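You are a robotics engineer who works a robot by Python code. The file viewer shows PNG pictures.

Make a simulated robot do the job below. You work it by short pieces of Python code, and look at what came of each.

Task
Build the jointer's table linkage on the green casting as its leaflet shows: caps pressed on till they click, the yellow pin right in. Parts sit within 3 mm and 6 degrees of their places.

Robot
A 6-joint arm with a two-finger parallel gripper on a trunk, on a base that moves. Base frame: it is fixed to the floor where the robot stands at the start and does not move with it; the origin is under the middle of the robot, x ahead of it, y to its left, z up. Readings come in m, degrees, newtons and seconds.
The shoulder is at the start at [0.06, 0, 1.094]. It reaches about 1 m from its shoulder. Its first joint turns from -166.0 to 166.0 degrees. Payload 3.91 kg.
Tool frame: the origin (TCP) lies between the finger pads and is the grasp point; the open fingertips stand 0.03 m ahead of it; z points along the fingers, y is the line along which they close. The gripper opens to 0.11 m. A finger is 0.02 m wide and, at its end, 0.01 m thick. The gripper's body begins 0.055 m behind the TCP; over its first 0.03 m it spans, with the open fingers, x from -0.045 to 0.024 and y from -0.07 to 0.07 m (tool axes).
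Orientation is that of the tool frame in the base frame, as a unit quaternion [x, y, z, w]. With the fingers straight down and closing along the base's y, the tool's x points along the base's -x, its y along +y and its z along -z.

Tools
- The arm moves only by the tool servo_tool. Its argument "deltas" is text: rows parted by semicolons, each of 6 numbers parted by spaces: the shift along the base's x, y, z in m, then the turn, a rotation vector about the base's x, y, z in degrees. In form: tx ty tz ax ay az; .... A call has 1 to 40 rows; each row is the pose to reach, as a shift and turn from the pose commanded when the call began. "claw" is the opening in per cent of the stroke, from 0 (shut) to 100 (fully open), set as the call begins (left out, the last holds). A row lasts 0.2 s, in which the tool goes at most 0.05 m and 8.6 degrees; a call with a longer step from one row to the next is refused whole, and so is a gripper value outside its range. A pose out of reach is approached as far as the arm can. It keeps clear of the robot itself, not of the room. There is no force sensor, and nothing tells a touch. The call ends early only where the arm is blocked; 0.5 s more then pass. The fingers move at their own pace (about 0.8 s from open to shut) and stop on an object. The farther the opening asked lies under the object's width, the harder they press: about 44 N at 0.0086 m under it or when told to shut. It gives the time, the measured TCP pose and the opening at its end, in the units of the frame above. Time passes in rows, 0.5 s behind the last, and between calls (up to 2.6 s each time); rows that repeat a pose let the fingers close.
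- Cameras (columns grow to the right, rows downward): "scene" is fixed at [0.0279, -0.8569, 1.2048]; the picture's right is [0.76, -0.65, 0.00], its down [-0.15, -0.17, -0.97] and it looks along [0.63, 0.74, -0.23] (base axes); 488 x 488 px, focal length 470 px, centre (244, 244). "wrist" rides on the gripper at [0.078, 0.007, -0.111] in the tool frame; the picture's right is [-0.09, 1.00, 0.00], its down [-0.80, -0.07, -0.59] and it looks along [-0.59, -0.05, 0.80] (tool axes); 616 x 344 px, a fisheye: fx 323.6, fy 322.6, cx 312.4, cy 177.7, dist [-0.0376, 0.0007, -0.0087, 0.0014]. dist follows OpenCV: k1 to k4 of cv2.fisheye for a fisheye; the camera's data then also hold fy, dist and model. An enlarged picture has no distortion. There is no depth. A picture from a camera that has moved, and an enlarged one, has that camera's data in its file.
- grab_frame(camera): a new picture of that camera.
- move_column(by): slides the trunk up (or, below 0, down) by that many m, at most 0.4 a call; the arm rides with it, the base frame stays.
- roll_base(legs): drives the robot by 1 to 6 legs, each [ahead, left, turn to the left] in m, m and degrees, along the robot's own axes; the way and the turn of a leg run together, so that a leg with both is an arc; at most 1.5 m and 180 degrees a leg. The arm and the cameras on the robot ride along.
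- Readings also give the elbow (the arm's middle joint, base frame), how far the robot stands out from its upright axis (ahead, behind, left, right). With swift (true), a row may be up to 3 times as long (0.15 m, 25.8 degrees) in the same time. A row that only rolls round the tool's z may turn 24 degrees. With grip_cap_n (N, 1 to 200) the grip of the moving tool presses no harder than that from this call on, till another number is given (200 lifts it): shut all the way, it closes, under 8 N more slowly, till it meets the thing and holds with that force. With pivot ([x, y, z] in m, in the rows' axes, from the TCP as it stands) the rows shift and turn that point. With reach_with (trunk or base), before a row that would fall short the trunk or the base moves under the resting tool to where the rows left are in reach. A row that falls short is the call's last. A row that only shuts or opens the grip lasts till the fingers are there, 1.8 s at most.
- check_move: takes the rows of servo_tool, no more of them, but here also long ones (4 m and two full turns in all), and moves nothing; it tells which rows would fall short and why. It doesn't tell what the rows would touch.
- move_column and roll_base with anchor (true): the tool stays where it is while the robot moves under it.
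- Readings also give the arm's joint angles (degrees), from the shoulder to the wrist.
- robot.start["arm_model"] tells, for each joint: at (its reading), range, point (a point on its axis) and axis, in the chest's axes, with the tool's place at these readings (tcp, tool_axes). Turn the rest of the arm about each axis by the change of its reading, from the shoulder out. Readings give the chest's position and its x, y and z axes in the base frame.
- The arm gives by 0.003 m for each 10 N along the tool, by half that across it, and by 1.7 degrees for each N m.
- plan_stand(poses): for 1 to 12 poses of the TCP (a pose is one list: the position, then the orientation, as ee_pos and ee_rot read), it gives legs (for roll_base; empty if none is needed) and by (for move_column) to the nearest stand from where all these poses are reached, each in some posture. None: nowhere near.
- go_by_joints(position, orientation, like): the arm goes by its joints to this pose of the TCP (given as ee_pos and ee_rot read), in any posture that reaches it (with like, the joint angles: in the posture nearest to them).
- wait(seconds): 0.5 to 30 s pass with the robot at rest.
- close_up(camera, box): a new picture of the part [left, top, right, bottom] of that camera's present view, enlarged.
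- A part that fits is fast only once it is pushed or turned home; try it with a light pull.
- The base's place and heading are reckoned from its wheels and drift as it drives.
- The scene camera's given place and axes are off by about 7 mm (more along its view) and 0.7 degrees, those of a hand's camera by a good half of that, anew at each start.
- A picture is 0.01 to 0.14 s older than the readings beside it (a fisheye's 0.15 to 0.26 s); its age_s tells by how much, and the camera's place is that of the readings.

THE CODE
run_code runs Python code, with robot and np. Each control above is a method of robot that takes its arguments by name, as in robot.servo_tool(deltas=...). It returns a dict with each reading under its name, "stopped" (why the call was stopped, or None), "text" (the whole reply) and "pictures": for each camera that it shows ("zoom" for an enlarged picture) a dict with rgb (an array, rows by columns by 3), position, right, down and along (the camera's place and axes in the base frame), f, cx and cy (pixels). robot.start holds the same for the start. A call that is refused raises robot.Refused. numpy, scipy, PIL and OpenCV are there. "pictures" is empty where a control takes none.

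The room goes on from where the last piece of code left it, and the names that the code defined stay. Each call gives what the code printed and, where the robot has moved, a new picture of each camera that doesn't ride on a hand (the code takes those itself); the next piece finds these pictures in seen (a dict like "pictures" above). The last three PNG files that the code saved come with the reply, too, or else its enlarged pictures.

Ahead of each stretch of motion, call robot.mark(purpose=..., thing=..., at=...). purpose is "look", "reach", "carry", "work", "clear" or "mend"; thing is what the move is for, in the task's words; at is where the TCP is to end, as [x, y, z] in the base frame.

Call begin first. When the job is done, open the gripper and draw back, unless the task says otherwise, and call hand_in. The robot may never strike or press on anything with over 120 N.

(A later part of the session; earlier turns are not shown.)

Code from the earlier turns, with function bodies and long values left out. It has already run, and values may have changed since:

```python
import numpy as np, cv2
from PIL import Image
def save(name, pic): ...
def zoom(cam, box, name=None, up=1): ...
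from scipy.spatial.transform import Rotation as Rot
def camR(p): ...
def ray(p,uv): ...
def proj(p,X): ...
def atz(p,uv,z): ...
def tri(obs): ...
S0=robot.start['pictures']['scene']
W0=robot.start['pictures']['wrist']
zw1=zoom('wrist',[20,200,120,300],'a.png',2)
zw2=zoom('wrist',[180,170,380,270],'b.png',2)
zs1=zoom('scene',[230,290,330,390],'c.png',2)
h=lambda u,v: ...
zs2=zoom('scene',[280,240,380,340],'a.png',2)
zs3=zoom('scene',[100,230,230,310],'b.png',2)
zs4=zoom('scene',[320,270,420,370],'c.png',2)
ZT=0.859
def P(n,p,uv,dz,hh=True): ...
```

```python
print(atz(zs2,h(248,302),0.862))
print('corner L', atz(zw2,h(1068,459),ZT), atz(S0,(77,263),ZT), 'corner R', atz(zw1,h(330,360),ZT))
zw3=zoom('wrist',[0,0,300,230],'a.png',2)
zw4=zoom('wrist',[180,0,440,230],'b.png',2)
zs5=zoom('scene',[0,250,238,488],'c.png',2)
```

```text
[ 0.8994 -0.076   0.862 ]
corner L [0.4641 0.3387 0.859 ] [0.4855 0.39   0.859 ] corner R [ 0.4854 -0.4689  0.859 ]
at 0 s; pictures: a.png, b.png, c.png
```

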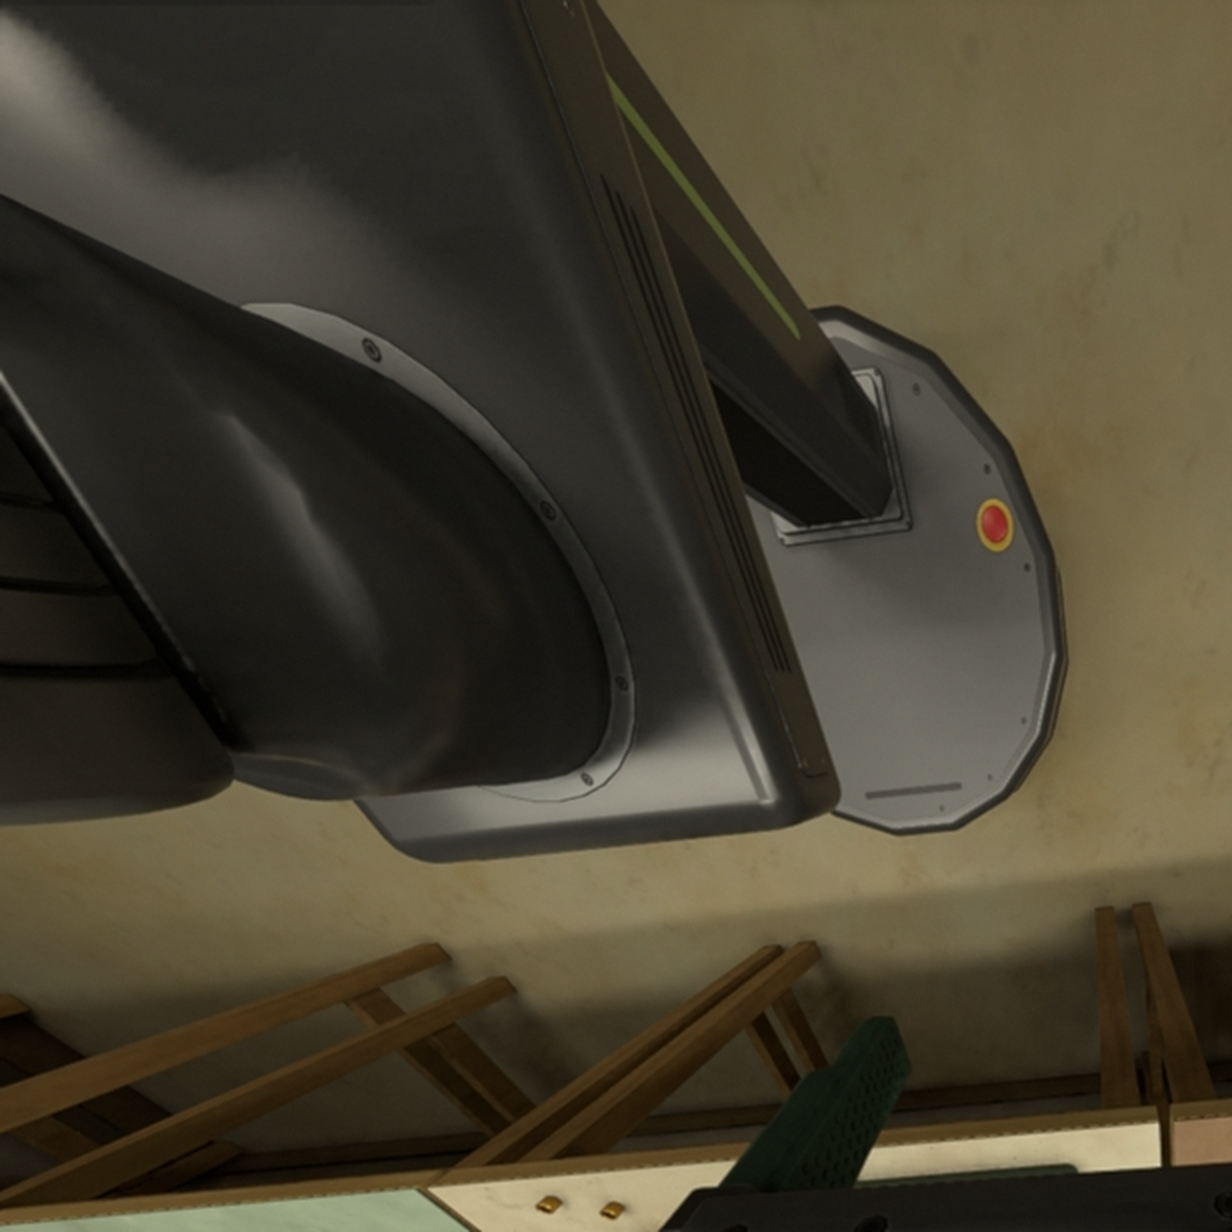

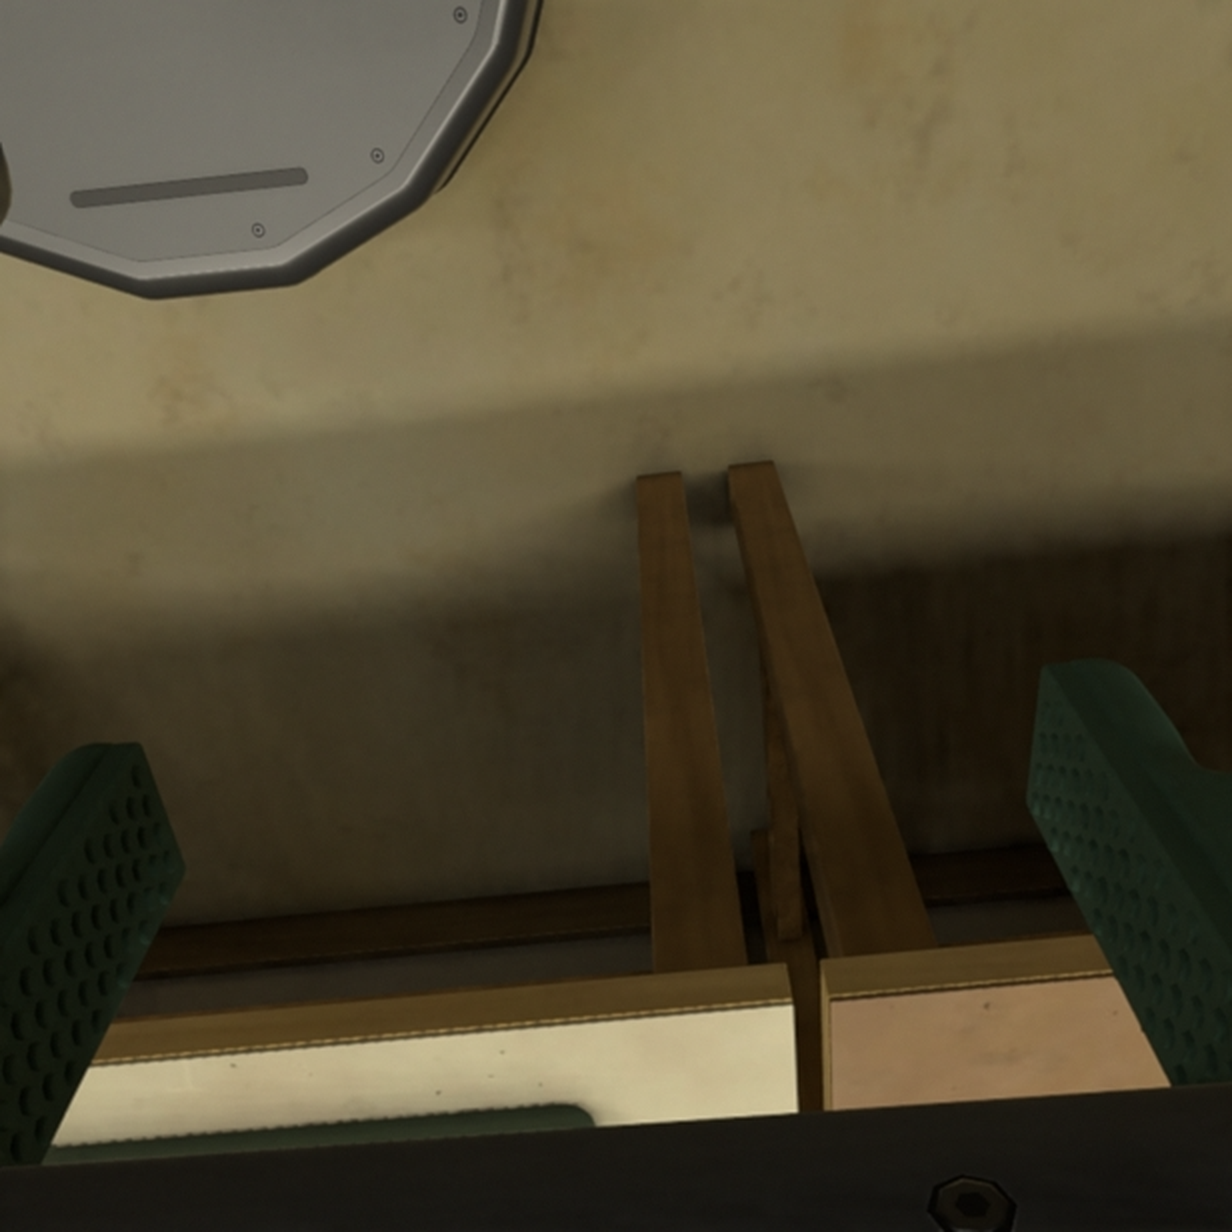

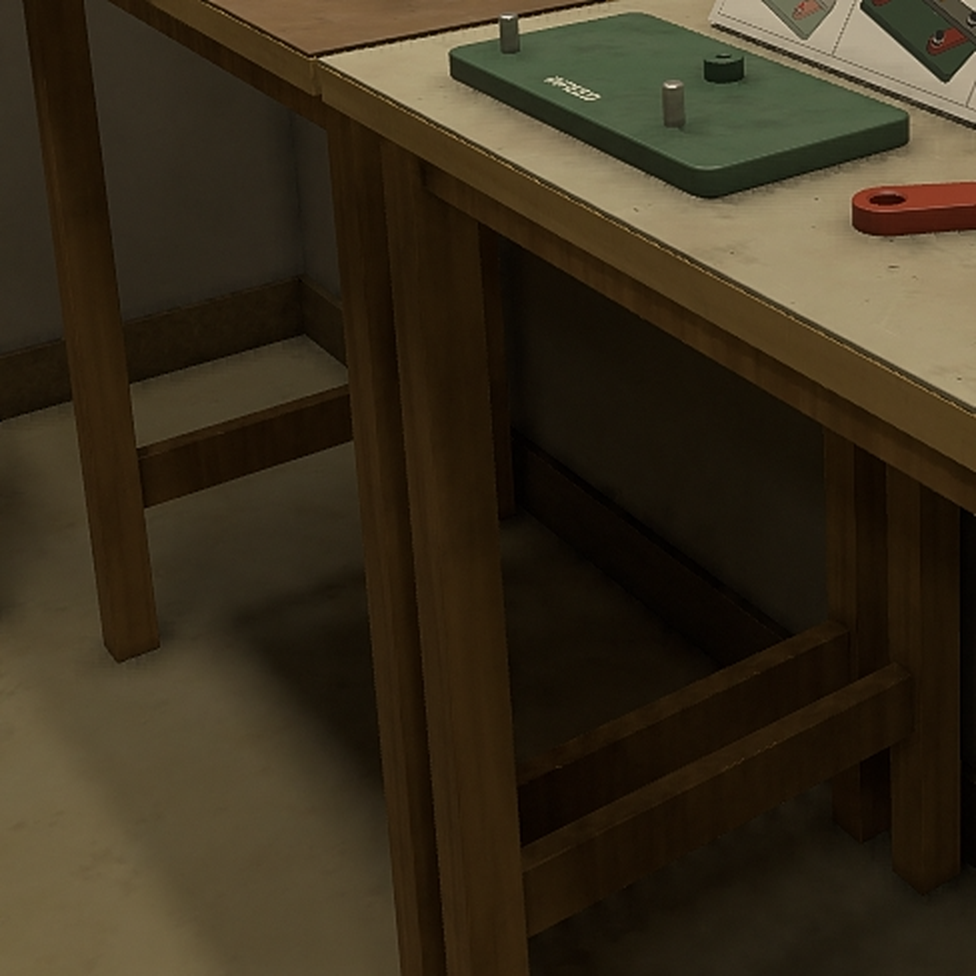

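```python
print('wall-floor', atz(zw4,h(400,900),0), atz(zw4,h(200,920),0), atz(zs5,h(305,337),0), atz(zs5,h(600,575),0))
print('skirting top', atz(zw4,h(400,957),0.09))
print('legs L', atz(zw4,h(637,477),0), atz(zw4,h(681,472),0), 'legs R', atz(zw3,h(814,941),0), atz(zw3,h(779,946),0))
print('back leg', atz(zs5,h(925,893),0))
for z in (0.90,0.914): print('shelf', atz(zw3,h(775,805),z), atz(zw3,h(430,858),z), 'ring', atz(zw3,h(636,700),z), atz(zw3,h(540,801),z))
for z in (0.15,0.2,0.25,0.3): print('base', atz(zw4,h(150,280),z),atz(zw4,h(290,265),z), 'col', atz(zw3,h(875,515),z),atz(zw3,h(810,525),z))
print('table front', atz(zw2,h(100,545),ZT), atz(zw2,h(600,497),ZT), atz(zw1,h(1200,285),ZT), atz(zw1,h(600,335),ZT))
print('cast front', atz(zw2,h(100,655),ZT), atz(zw2,h(720,602),ZT), atz(zw2,h(778,630),ZT))
zs6=zoom('scene',[0,0,300,300],'a.png',2)
zs7=zoom('scene',[270,140,370,300],'b.png',2)
```

```text
wall-floor [ 0.9837 -0.0535  0.    ] [ 0.9915 -0.3049  0.    ] [0.9896 1.9094 0.    ] [0.9949 1.0088 0.    ]
skirting top [ 1.0027 -0.0439  0.09  ]
legs L [0.505 0.277 0.   ] [0.5041 0.3202 0.    ] legs R [ 0.5227 -0.4312  0.    ] [ 0.5274 -0.5242  0.    ]
back leg [0.9515 0.3348 0.    ]
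shelf [0.1585 0.1072 0.9   ] [ 0.1677 -0.1254  0.9   ] ring [0.1035 0.0547 0.9   ] [ 0.144  -0.0324  0.9   ]
shelf [0.1575 0.1149 0.914 ] [ 0.1663 -0.1084  0.914 ] ring [0.1046 0.0646 0.914 ] [ 0.1436 -0.0191  0.914 ]
base [ 0.2744 -0.0898  0.15  ] [0.2737 0.0228 0.15  ] col [-0.1303  0.0068  0.15  ] [-0.129  -0.0919  0.15  ]
base [ 0.2679 -0.072   0.2   ] [0.2673 0.0354 0.2   ] col [-0.1184  0.0202  0.2   ] [-0.1172 -0.0741  0.2   ]
base [ 0.2614 -0.0543  0.25  ] [0.2609 0.0481 0.25  ] col [-0.1065  0.0336  0.25  ] [-0.1053 -0.0562  0.25  ]
base [ 0.255  -0.0365  0.3   ] [0.2544 0.0608 0.3   ] col [-0.0945  0.047   0.3   ] [-0.0934 -0.0383  0.3   ]
table front [0.4717 0.0607 0.859 ] [0.4664 0.2071 0.859 ] [ 0.4769 -0.115   0.859 ] [ 0.4818 -0.3552  0.859 ]
cast front [0.5155 0.0462 0.859 ] [0.5101 0.2357 0.859 ] [0.5232 0.2516 0.859 ]
at 0 s; pictures: a.png, b.png
```

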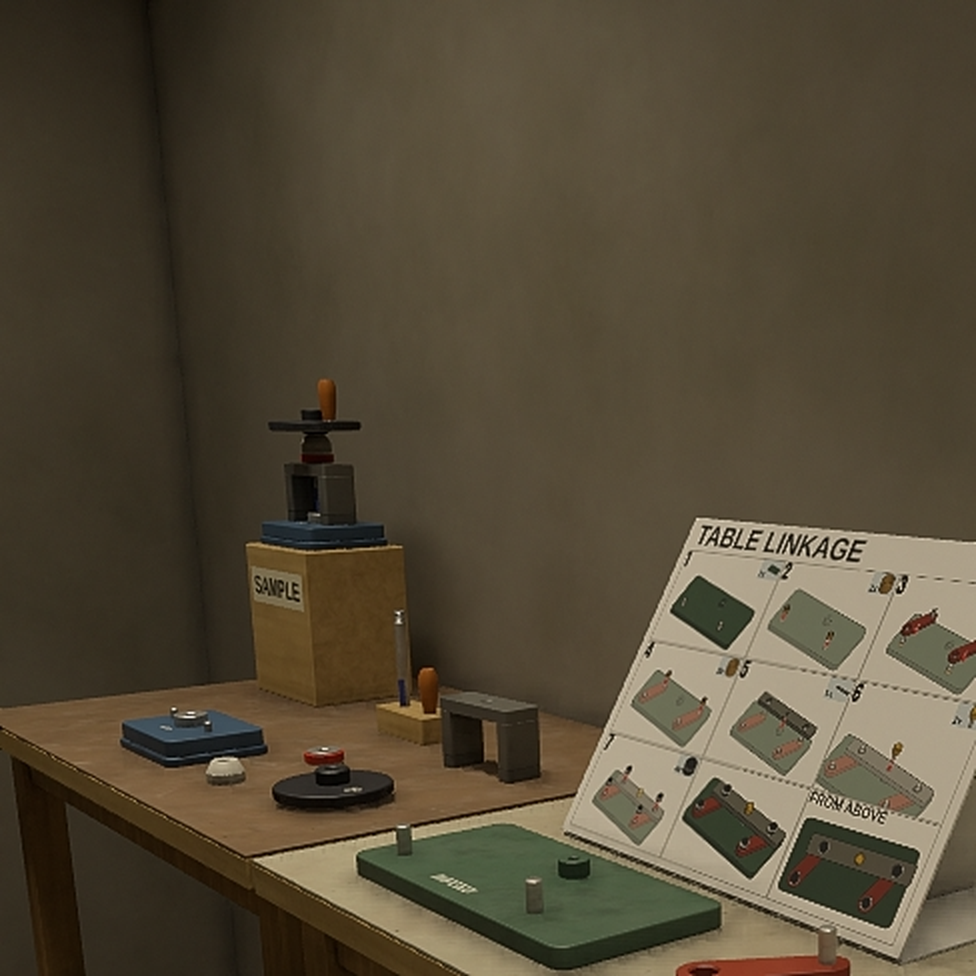

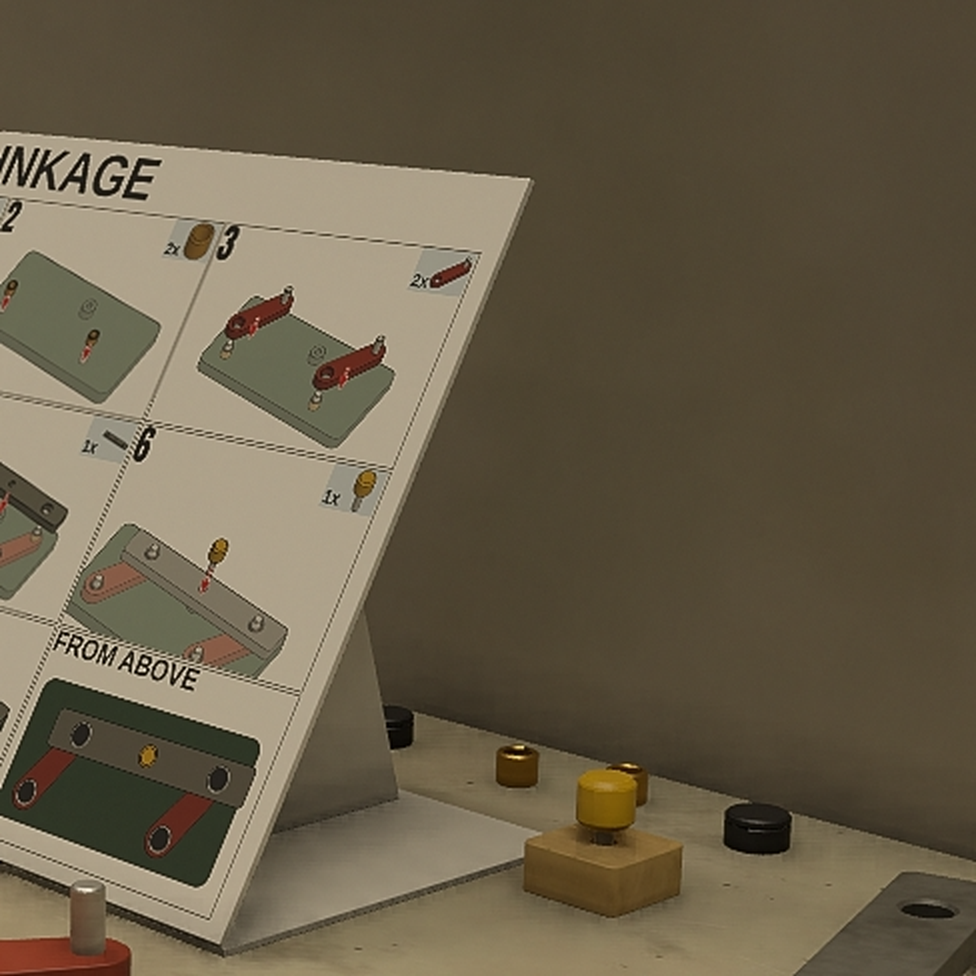

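```python
robot.mark(purpose='reach', thing='brass bush', at=[0.41,0.21,1.139])
r=robot.roll_base(legs=[[0.20,-0.08,0]])
print(r['text']); last=r
W1=robot.grab_frame(camera='wrist')['pictures']['wrist']
Image.fromarray(W1['rgb']).resize((1232,688),Image.LANCZOS).save('a.png')
print({a:b for a,b in W1.items() if a!='rgb'})
```

```text
time_s: 1.8
ee_pos: [0.4116, 0.213, 1.1378]
ee_rot: [0.001, 1.0, -0.001, 0.0]
finger_gap: 0.11
joint angles: [-74.5, 7.7, 0.0, 104.6, 0.0, 67.7, 74.5]
elbow: [0.2632, -0.0703, 1.5294]
trunk travel left (down, up): [-0.509, 0.031]
robot x, y, heading: [0.2008, -0.0803, 0.2]
stands out: [0.28, 0.28, 0.364, 0.28]
chest position: [0.2017, -0.0781, 1.0938]
chest axes: [[1.0, -0.0004, 0.0009], [0.0004, 1.0, -0.0009], [-0.0009, 0.0009, 1.0]]
{'position': array([0.3322, 0.222 , 1.2502]), 'right': array([ 0.0878,  0.9961, -0.0019]), 'down': array([ 0.8   , -0.0693,  0.5959]), 'along': array([ 0.5935, -0.0538, -0.803 ]), 'f': 323.6, 'cx': 312.4, 'cy': 177.7, 'fy': 322.6, 'dist': array([-0.0376,  0.0007, -0.0087,  0.0014]), 'model': 'fisheye', 'age_s': 0.208}
at 2 s; pictures: scene, a.png
```

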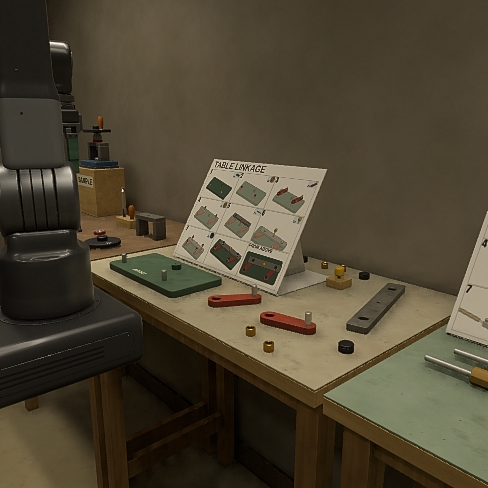

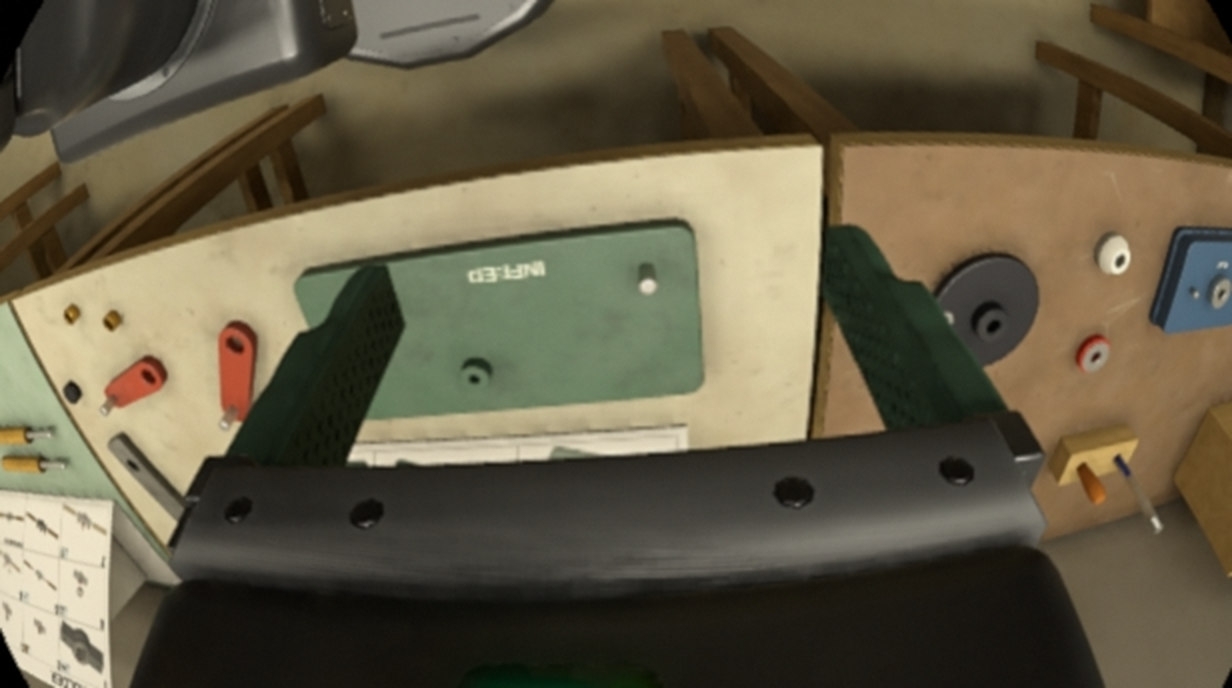

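```python
def zat(cam, full, X, size=None):
    uv=proj(full,np.array(X,float))
    if cam=='wrist':
        s=size or 100; W,H=616,344
    else:
        s=size or 80; W,H=488,488
    l=min(max(uv[0]-s/2,0),W-s); t=min(max(uv[1]-s/2,0),H-s)
    return zoom(cam,[float(l),float(t),float(l+s),float(t+s)])
def show(p,name,up=1.5,marks=()):
    im=cv2.resize(p['rgb'],None,fx=up,fy=up,interpolation=cv2.INTER_CUBIC)
    Image.fromarray(im).save(name)
z1a=zoom('wrist',[280,90,380,190],'a.png',1.5)
z1b=zoom('wrist',[190,130,290,230],'b.png',1.5)
z1c=zoom('wrist',[20,135,135,250],'c.png',2)
for p in (z1a,z1b,z1c): print({a:b for a,b in p.items() if a!='rgb'})
```

```text
{'position': array([0.3322, 0.222 , 1.2502]), 'right': array([ 0.0878,  0.9961, -0.0019]), 'down': array([ 0.8   , -0.0693,  0.5959]), 'along': array([ 0.5935, -0.0538, -0.803 ]), 'f': 1904.4, 'cx': 198.1, 'cy': 541.8, 'age_s': 0.208}
{'position': array([0.3322, 0.222 , 1.2502]), 'right': array([ 0.0878,  0.9961, -0.0019]), 'down': array([ 0.8   , -0.0693,  0.5959]), 'along': array([ 0.5935, -0.0538, -0.803 ]), 'f': 1840.8, 'cx': 743.3, 'cy': 293.4, 'age_s': 0.208}
{'position': array([0.3322, 0.222 , 1.2502]), 'right': array([ 0.0878,  0.9961, -0.0019]), 'down': array([ 0.8   , -0.0693,  0.5959]), 'along': array([ 0.5935, -0.0538, -0.803 ]), 'f': 771.5, 'cx': 1094.3, 'cy': 250.5, 'age_s': 0.208}
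at 2 s; pictures: a.png, b.png, c.png
```

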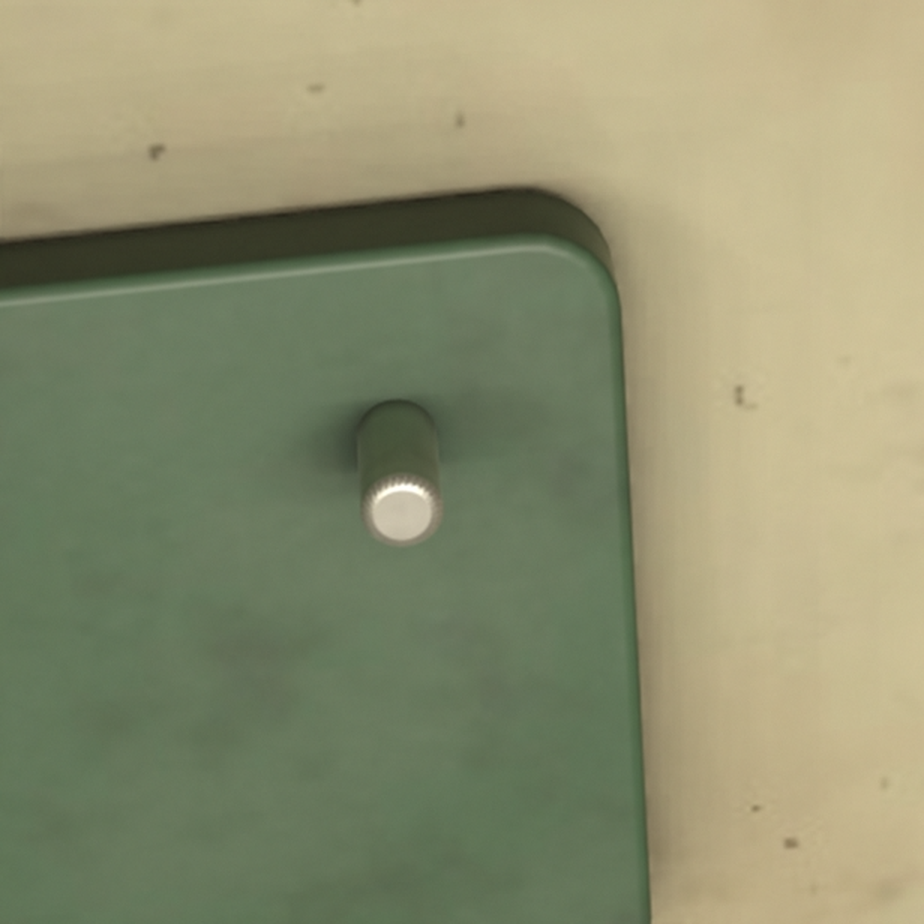

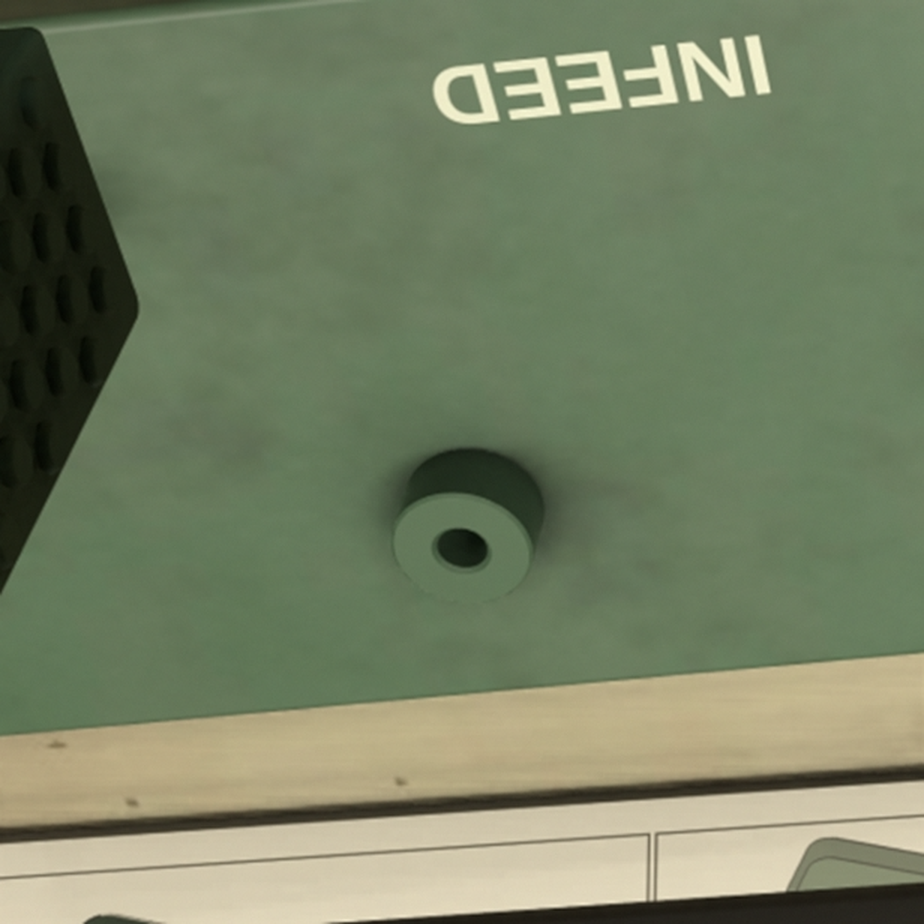

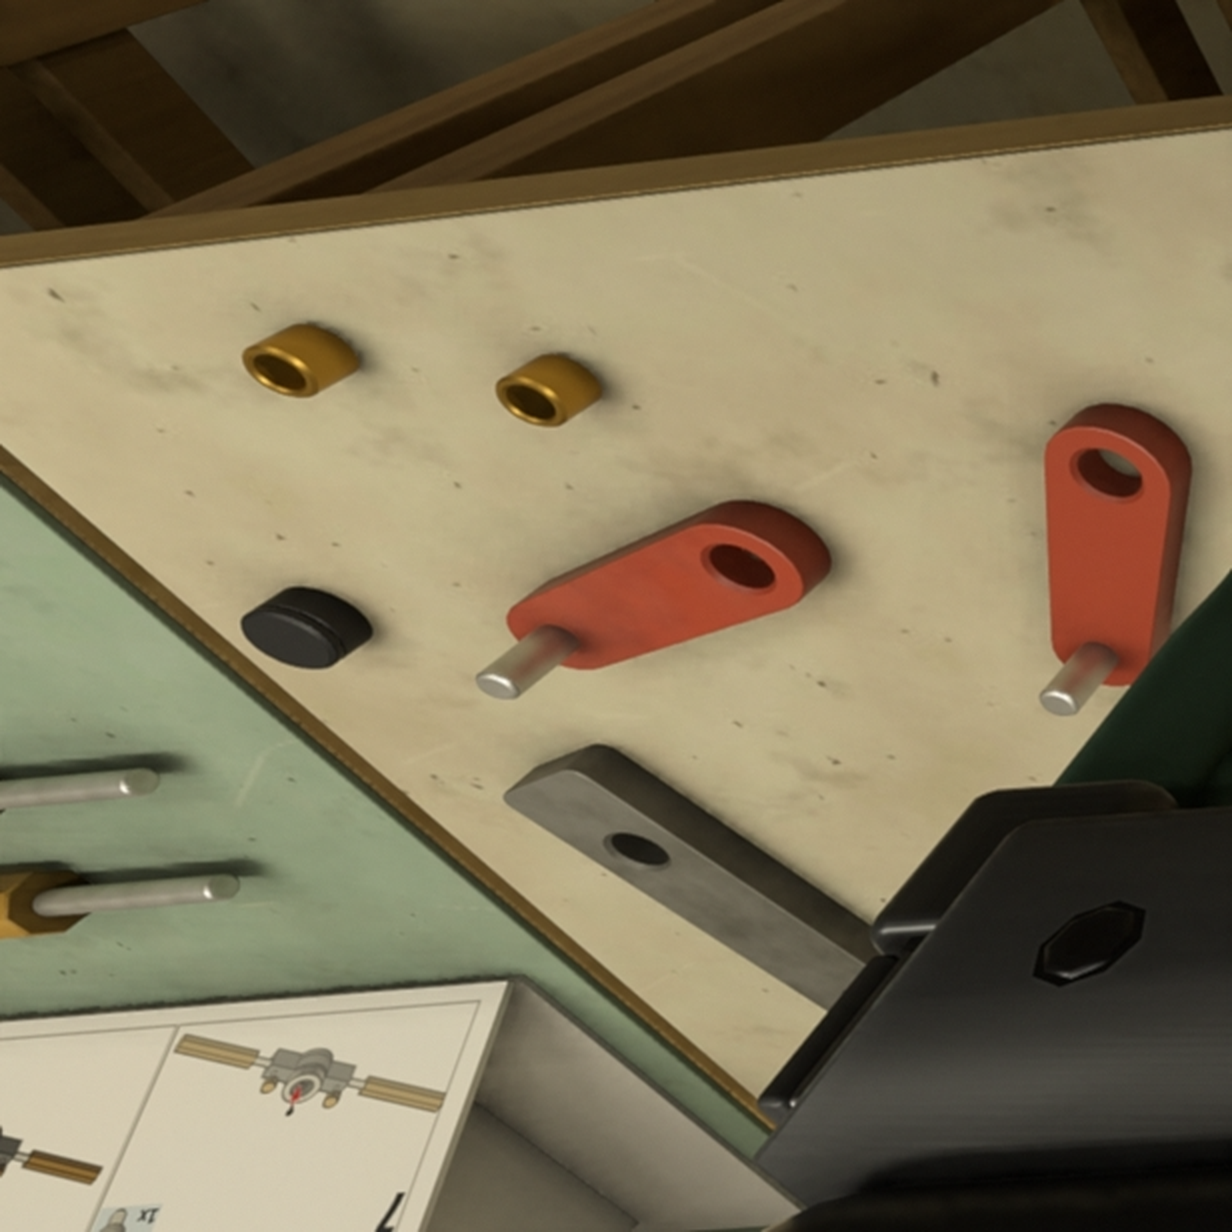

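```python
from scipy.optimize import least_squares
VIEWS={}; OBS=[]; LM={}
def addview(name,p,cam,stand):
    VIEWS[name]=dict(pos=np.array(p['position'],float),R=orth(camR(p)),cam=cam,stand=stand)
def orth(M):
    U,_,Vt=np.linalg.svd(M); return U@Vt
def up2(uv,up): return ((uv[0]+0.5)/up-0.5,(uv[1]+0.5)/up-0.5)
def camray(p,uv):
    o,d=ray(p,uv); c=np.linalg.solve(camR(p).T,d); return c/np.linalg.norm(c)
def ob(view,lm,cls,p,uv,up=1,sig=1.0):
    OBS.append((view,lm,camray(p,up2(uv,up)),sig/p['f'])); LM.setdefault(lm,cls)
addview('S',S0,'scene',None); addview('W0',W0,'wrist',0); addview('W1',W1,'wrist',1)
for lm,cls,p,uv in [('bushA','bush',zw1,(667,421)),('bushB','bush',zw1,(851,438)),('L2pin','lpin',zw1,(816,627)),('cornR','tab',zw1,(330,360)),('cornL','tab',zw2,(1068,459)),('s1','tab',zw2,(643,527)),('s2','tab',zw2,(550,587)),('s3','tab',zw2,(700,575)),('capN','cap',zw1,(655,577)),('s4','tab',zw1,(501,367))]: ob('W0',lm,cls,p,uv,2)
for lm,cls,p,uv in [('s1','tab',z1a,(316,88)),('s2','tab',z1a,(155,152)),('s3','tab',z1a,(460,120)),('postL','post',z1a,(402,513)),('boss','boss',z1b,(462,548))]: ob('W1',lm,cls,p,uv,1.5)
for lm,cls,uv in [('bushA','bush',(281,370)),('bushB','bush',(532,399)),('L2pin','lpin',(499,684)),('L2hole','link',(738,565)),('L1hole','link',(1107,472)),('L1pin','lpin',(1059,700)),('capN','cap',(290,639)),('barH1','bar',(637,849)),('s4','tab',(55,294))]: ob('W1',lm,cls,z1c,uv,2)
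zs8=zoom('scene',[205,215,290,300])
for lm,cls,p,uv in [('bushA','bush',zs1,(379,514)),('bushB','bush',zs1,(201,366)),('L2pin','lpin',zs1,(765,217)),('L2hole','link',zs1,(387,243)),('cornR','tab',zs1,(848,966)),('s4','tab',zs1,(542,781)),('postL','post',zs3,(180,366)),('postR','post',zs3,(481,491)),('boss','boss',zs3,(574,441)),('L1hole','link',zs3,(873,699)),('L1pin','lpin',zs8,(567,804)),('barH1','bar',zs4,(426,468)),('barH2','bar',zs4,(576,315)),('barH3','bar',zs4,(704,185)),('capN','cap',zs4,(257,714)),('bushC','bush',zs2,(437,226)),('bushD','bush',zs2,(613,255)),('capF','cap',zs2,(822,324))]: ob('S',lm,cls,p,uv,2)
ob('S','cornL','tab',zs5,(322,57),2)
H0=dict(tab=0.859,bush=0.873,link=0.871,lpin=0.895,cap=0.873,bar=0.871,post=0.899,boss=0.887)
STAND=1
SOL={}
def truepose(v,dw,ds,B,nv):
    pos,R=v['pos'],v['R']
    d=dw if v['cam']=='wrist' else ds
    pos=pos+R.T@d[:3]; R=Rot.from_rotvec(d[3:]).as_matrix().T@R
    if nv is not None:
        pos=pos+nv[:3]; R=R@Rot.from_rotvec(nv[3:]).as_matrix().T
    if B is not None:
        Q=Rot.from_rotvec([0,0,B[2]]).as_matrix(); pos=Q@pos+np.array([B[0],B[1],0]); R=R@Q.T
    return pos,R
SV=[0.0005,np.radians(0.08)]
def BA(verbose=True):
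    lms=list(LM); cls=sorted(set(LM.values())); vs=[k for k in VIEWS if VIEWS[k]['cam']=='wrist']; sts=sorted({VIEWS[k]['stand'] for k in vs}-{STAND})
    x0=[np.zeros(12),[H0.get(c,0.88) for c in cls],np.zeros(3*len(sts)),np.zeros(6*len(vs))]
    for l in lms:
        o=[o for o in OBS if o[1]==l][-1]; v=VIEWS[o[0]]; d=v['R'].T@o[2]; x0.append((v['pos']+d*(H0.get(LM[l],0.88)-v['pos'][2])/d[2])[:2])
    x0=np.concatenate(x0)
    def un(x):
        i=12; Hh=dict(zip(cls,x[i:i+len(cls)])); i+=len(cls)
        Bs={s:x[i+3*j:i+3*j+3] for j,s in enumerate(sts)}; i+=3*len(sts)
        nv={k:x[i+6*j:i+6*j+6] for j,k in enumerate(vs)}; i+=6*len(vs)
        L={l:np.array([x[i+2*j],x[i+2*j+1],Hh[LM[l]]]) for j,l in enumerate(lms)}
        return x[:6],x[6:12],Hh,Bs,nv,L
    def f(x):
        dw,ds,Hh,Bs,nv,L=un(x); out=[]
        PP={k:truepose(v,dw,ds,Bs.get(v['stand']),nv.get(k)) for k,v in VIEWS.items()}
        for vw,l,c,s in OBS:
            pos,R=PP[vw]; q=R@(L[l]-pos); out.append((q[:2]/q[2]-c[:2]/c[2])/s)
        out+= [dw[:3]/0.003,dw[3:]/np.radians(0.35),ds[:3]/0.008,ds[3:]/np.radians(0.7)]
        for b in Bs.values(): out.append(b/np.array([0.004,0.004,0.005]))
        for n in nv.values(): out+=[n[:3]/SV[0],n[3:]/SV[1]]
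        out.append(np.array([(Hh[c]-H0.get(c,0.88))/0.03 for c in cls]))
        for fn in EXTRA: out.append(np.atleast_1d(fn(Hh,L)))
        return np.concatenate(out)
    s=least_squares(f,x0,x_scale=0.001,loss='soft_l1',f_scale=2.0)
    dw,ds,Hh,Bs,nv,L=un(s.x); cov=np.linalg.pinv(s.jac.T@s.jac); sd=un(np.sqrt(np.diag(cov)))
    SOL.update(dw=dw,ds=ds,H=Hh,B=Bs,nv=nv,L=L,sd=sd)
    res=f(s.x)[:2*len(OBS)].reshape(-1,2)
    if verbose:
        print('dw',dw[:3]*1000,np.degrees(dw[3:]),'sd',sd[0][:3]*1000,np.degrees(sd[0][3:])); print('ds',ds[:3]*1000,np.degrees(ds[3:])); print('B',Bs)
        print('H',{c:(round(Hh[c],4),round(sd[2][c],4)) for c in cls})
        print('rms',res.std(),'big',[(o[0],o[1],np.round(r,1).tolist()) for o,r in zip(OBS,res) if np.abs(r).max()>2.5])
    return L
EXTRA=[]
def cor(p,view=None):
    cam='scene' if np.allclose(p['position'],S0['position'],atol=1e-3) else 'wrist'
    v=dict(pos=np.array(p['position'],float),R=orth(camR(p)),cam=cam)
    pos,R=truepose(v,SOL['dw'],SOL['ds'],SOL['B'].get(VIEWS[view]['stand']) if view else None,SOL['nv'].get(view))
    q=dict(p); q.update(position=pos,right=R[0],down=R[1],along=R[2]); return q
L=BA()
for k,v in L.items(): print(k,v)
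```

```text
dw [-0.1088 -0.3343 -0.2802] [-0.1428  0.0993  0.2995] sd [2.9683 2.8707 2.8637] [0.2642 0.2244 0.2376]
ds [ 2.0595 -1.9936  2.0536] [-0.6406 -0.1325 -0.3398]
B {0: array([-0.0011,  0.0003,  0.0001])}
H {'bar': (np.float64(0.8698), np.float64(0.0046)), 'boss': (np.float64(0.8861), np.float64(0.0043)), 'bush': (np.float64(0.8684), np.float64(0.0042)), 'cap': (np.float64(0.8683), np.float64(0.0044)), 'link': (np.float64(0.8687), np.float64(0.0043)), 'lpin': (np.float64(0.8923), np.float64(0.0043)), 'post': (np.float64(0.896), np.float64(0.0043)), 'tab': (np.float64(0.855), np.float64(0.0043))}
rms 1.9625926053067113 big [('W0', 's1', [-6.2, 16.2])]
bushA [ 0.5166 -0.3467  0.8684]
bushB [ 0.5329 -0.2825  0.8684]
L2pin [ 0.619  -0.3385  0.8923]
cornR [ 0.4875 -0.4755  0.855 ]
cornL [0.4686 0.3398 0.855 ]
s1 [0.4948 0.2114 0.855 ]
s2 [0.5026 0.1866 0.855 ]
s3 [0.5018 0.2316 0.855 ]
capN [ 0.6125 -0.4281  0.8683]
s4 [ 0.4927 -0.4095  0.855 ]
postL [0.5428 0.219  0.896 ]
boss [0.6144 0.0865 0.8861]
L2hole [ 0.5973 -0.2626  0.8687]
L1hole [ 0.5736 -0.1283  0.8687]
L1pin [ 0.643  -0.1673  0.8923]
barH1 [ 0.7191 -0.3846  0.8698]
postR [0.5463 0.0294 0.896 ]
barH2 [ 0.8098 -0.3558  0.8698]
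barH3 [ 0.9011 -0.3268  0.8698]
bushC [ 0.9468 -0.099   0.8684]
bushD [ 0.9614 -0.1458  0.8684]
capF [ 0.9537 -0.2164  0.8683]
at 2 s; pictures: 027_zoom.png
```

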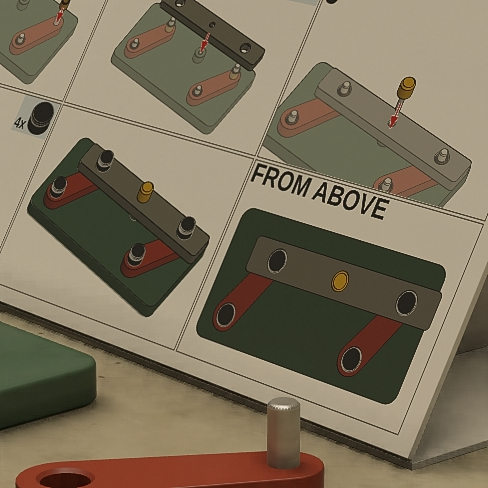

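```python
OBS[:]=[o for o in OBS if not (o[0]=='W0' and o[1]=='s1')]
ob('W0','s1','tab',zw2,(627,563),2)
from scipy.interpolate import PchipInterpolator, CubicSpline
RD=Rot.from_quat([0,1,0,0])
def Ryaw(a,tilt=0.0):
    return Rot.from_euler('z',a,degrees=True)*Rot.from_euler('y',tilt,degrees=True)*RD
CMD=dict(p=np.array([0.4105,0.2128,1.1388]),R=Ryaw(0.0))
LOG=[]
def rows_of(ps,Rs):
    return '; '.join(' '.join('%.5f'%v for v in np.r_[p-CMD['p'],np.degrees((R*CMD['R'].inv()).as_rotvec())]) for p,R in zip(ps,Rs))
def path(wps,vmax=0.045,wmax=7.5,ease=True,nmin=2):
    # wps: list of (pos, Rot or None); smooth curve through them
    P=[CMD['p']]; RR=[CMD['R']]
    for p,R in wps: P.append(np.array(p,float)); RR.append(R if R is not None else RR[-1])
    P=np.array(P); V=np.array([np.degrees((R*RR[0].inv()).as_rotvec()) for R in RR])
    seg=np.maximum(np.linalg.norm(np.diff(P,axis=0),axis=1)/vmax,np.linalg.norm(np.diff(V,axis=0),axis=1)/wmax)+1e-6
    t=np.r_[0,np.cumsum(seg)]
    F=PchipInterpolator(t,np.c_[P,V]); tt=np.linspace(0,t[-1],600); Q=F(tt)
    s=np.r_[0,np.cumsum(np.maximum(np.linalg.norm(np.diff(Q[:,:3],axis=0),axis=1)/vmax,np.linalg.norm(np.diff(Q[:,3:],axis=0),axis=1)/wmax)+1e-9)]
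    n=max(nmin,int(np.ceil(s[-1])))
    while True:
        w=np.ones(n)
        if ease and n>=3: w[0]=0.5; w[-1]=0.35
        if ease and n>=6: w[-2]=0.75
        if s[-1]/w.sum()<=1.0: break
        n+=1
    u=np.cumsum(w)/w.sum()*s[-1]; Q=F(np.interp(u,s,tt))
    return [q[:3] for q in Q],[Rot.from_rotvec(np.radians(q[3:]))*RR[0] for q in Q]
def send(ps,Rs,**kw):
    global last
    r=robot.servo_tool(deltas=rows_of(ps,Rs),**kw); last=r
    if r['stopped']: print('STOPPED',r['stopped'],r['text'])
    CMD['p']=np.array(ps[-1]); CMD['R']=Rs[-1]
    e=np.array(r['ee_pos'])-CMD['p']; er=np.degrees((Rot.from_quat(r['ee_rot'])*CMD['R'].inv()).as_rotvec())
    LOG.append((CMD['p'].copy(),r))
    print('t',r['time_s'],'cmd',CMD['p'],'err mm',np.round(e*1000,1),'rot',np.round(er,2),'gap',r['finger_gap'],'trunk',r['trunk travel left (down, up)'],'q',r['joint angles'])
    return r
def go(wps,vmax=0.045,wmax=7.5,nmin=2,**kw):
    ps,Rs=path(wps,vmax,wmax,nmin=nmin); return send(ps,Rs,**kw)
def chk(wps,**kw):
    ps,Rs=path(wps,**kw); print(len(ps),robot.check_move(deltas=rows_of(ps,Rs))['text'])
def wrist(name=None):
    p=robot.grab_frame(camera='wrist')['pictures']['wrist']
    if name: Image.fromarray(p['rgb']).resize((1232,688),Image.LANCZOS).save(name)
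    return p
L=BA()
wp=[([0.53,0.03,1.09],None),([0.535,-0.2,1.01],None),([0.533,-0.2825,0.96],None)]
chk(wp)
```

```text
dw [-0.1064 -0.5569 -0.0854] [-0.1943  0.0148  0.2536] sd [2.9686 2.8806 2.8595] [0.2665 0.2199 0.2346]
ds [ 2.4255 -3.1936  2.0364] [-0.628  -0.1928 -0.3507]
B {0: array([-0.0015,  0.0008,  0.0005])}
H {'bar': (np.float64(0.8714), np.float64(0.0046)), 'boss': (np.float64(0.8878), np.float64(0.0043)), 'bush': (np.float64(0.8699), np.float64(0.0042)), 'cap': (np.float64(0.8699), np.float64(0.0044)), 'link': (np.float64(0.8703), np.float64(0.0043)), 'lpin': (np.float64(0.8938), np.float64(0.0043)), 'post': (np.float64(0.8979), np.float64(0.0043)), 'tab': (np.float64(0.8565), np.float64(0.0043))}
rms 0.528905772865945 big []
15 every row is in reach
at 2 s; pictures: scene
```

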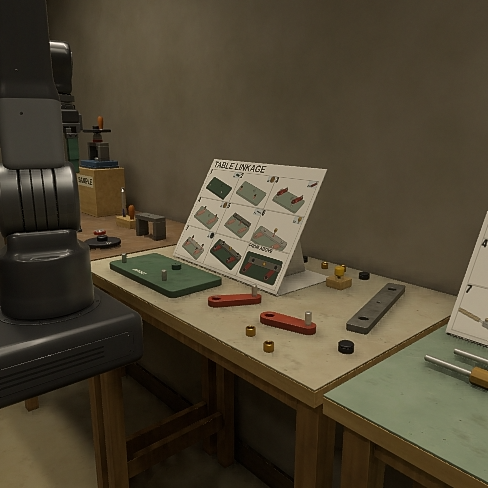

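```python
robot.mark(purpose='reach', thing='brass bush', at=[0.533,-0.2825,0.96])
r=go(wp,claw=40)
print(r['text'])
W2=wrist('a.png'); addview('W2',W2,'wrist',1)
print(W2['position'])
z2a=zat('wrist',W2,L['bushB'],130); show(z2a,'b.png')
zsa=zoom('scene',[150,120,400,370],'c.png',2)
```

```text
t 5.7 cmd [ 0.533  -0.2825  0.96  ] err mm [ 1.7  0.5 -0.3] rot [-0.11  0.11 -0.11] gap 0.0444 trunk [-0.509, 0.031] q [25.4, 29.9, 0.0, 116.1, -0.3, 34.0, -25.2]
time_s: 5.7
ee_pos: [0.5347, -0.282, 0.9597]
ee_rot: [0.001, 1.0, -0.001, -0.001]
finger_gap: 0.0444
joint angles: [25.4, 29.9, 0.0, 116.1, -0.3, 34.0, -25.2]
elbow: [0.4209, -0.1551, 1.4954]
joints allow a turn about the tool's z of: [190.0, -140.0]
trunk travel left (down, up): [-0.509, 0.031]
robot x, y, heading: [0.2011, -0.0804, 0.2]
stands out: [0.418, 0.28, 0.28, 0.28]
chest position: [0.2026, -0.0803, 1.0948]
chest axes: [[1.0, -0.0003, -0.0005], [0.0003, 1.0, 0.0006], [0.0005, -0.0006, 1.0]]
[ 0.4567 -0.2744  1.0717]
at 6 s; pictures: scene, a.png, b.png, c.png
```

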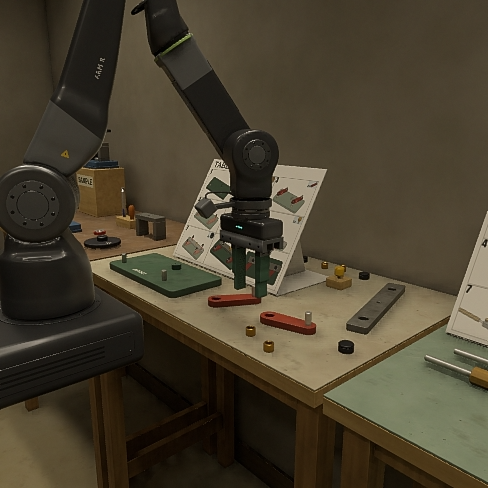

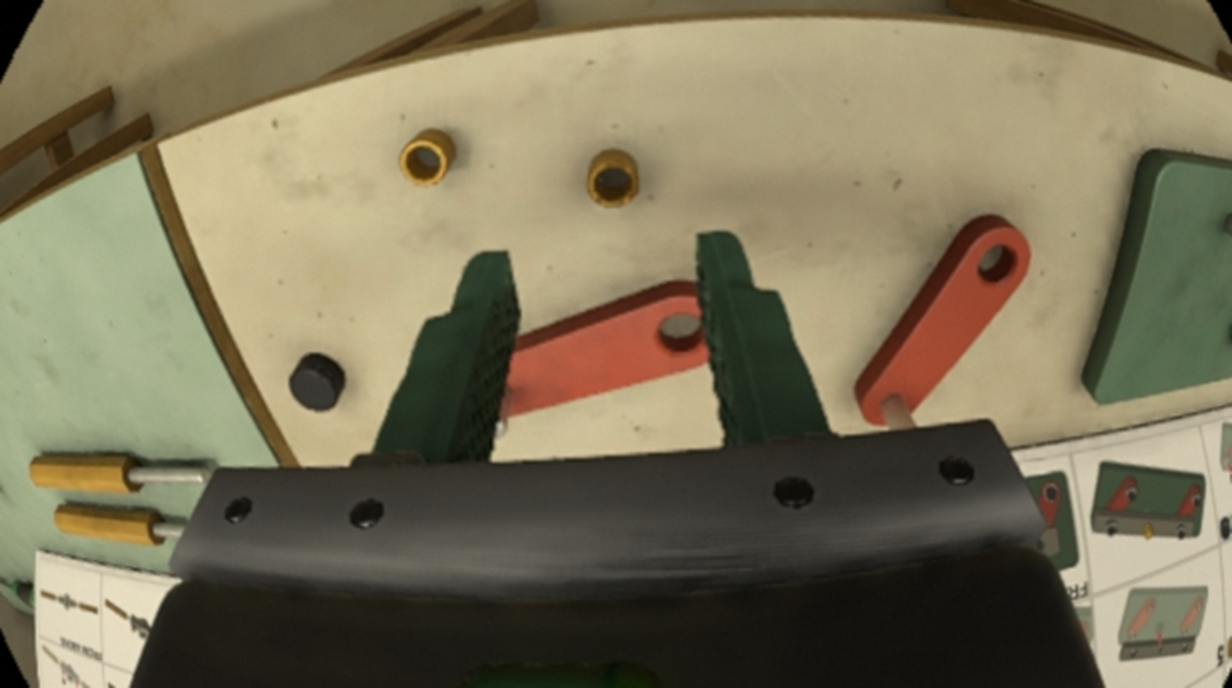

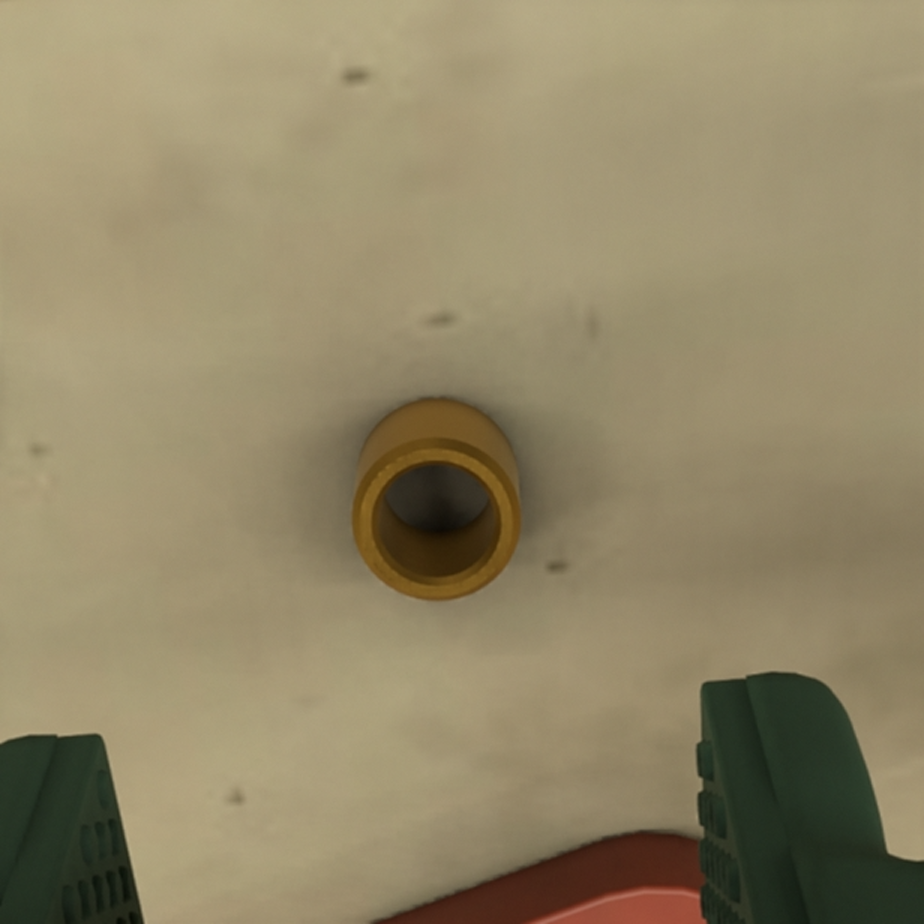

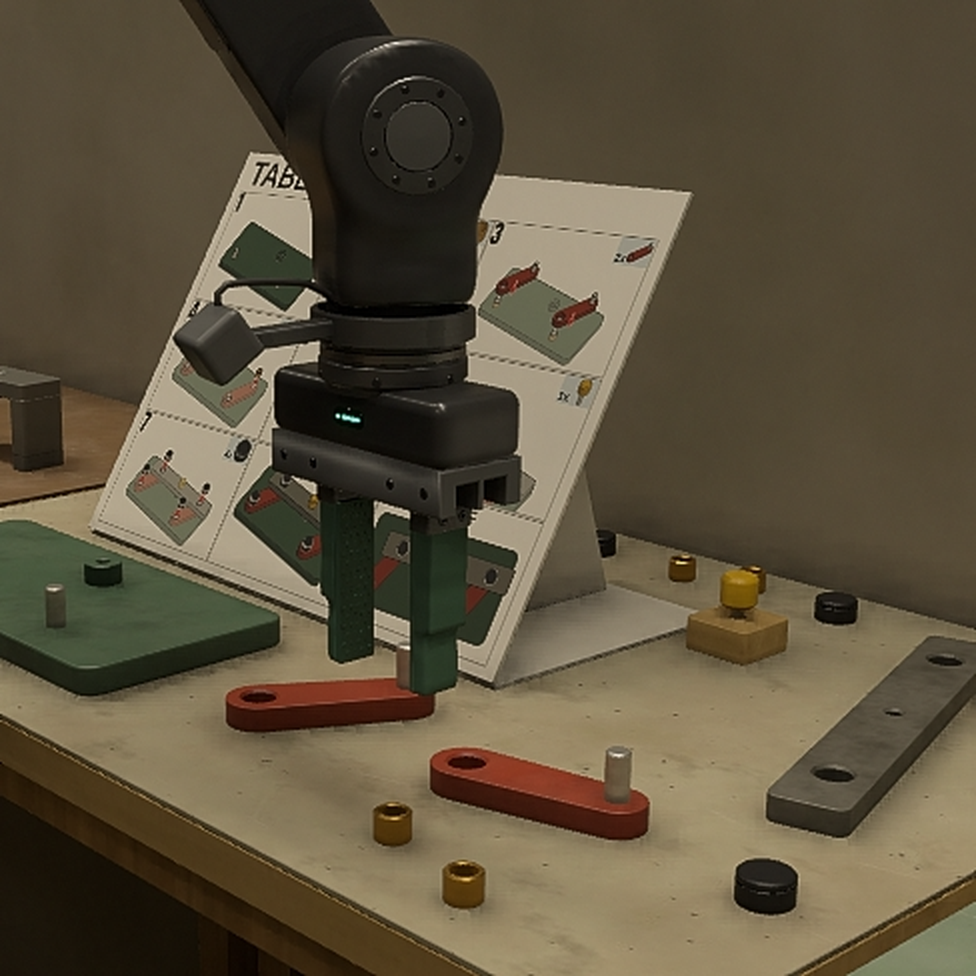

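```python
z2f=zoom('wrist',[240,90,370,220]); show(z2f,'a.png',2)
zsf=zoom('scene',[220,260,300,340]); show(zsf,'b.png',2)
z2b=zoom('wrist',[120,50,240,215]); show(z2b,'c.png',2)
```

```text
at 6 s; pictures: a.png, b.png, c.png
```

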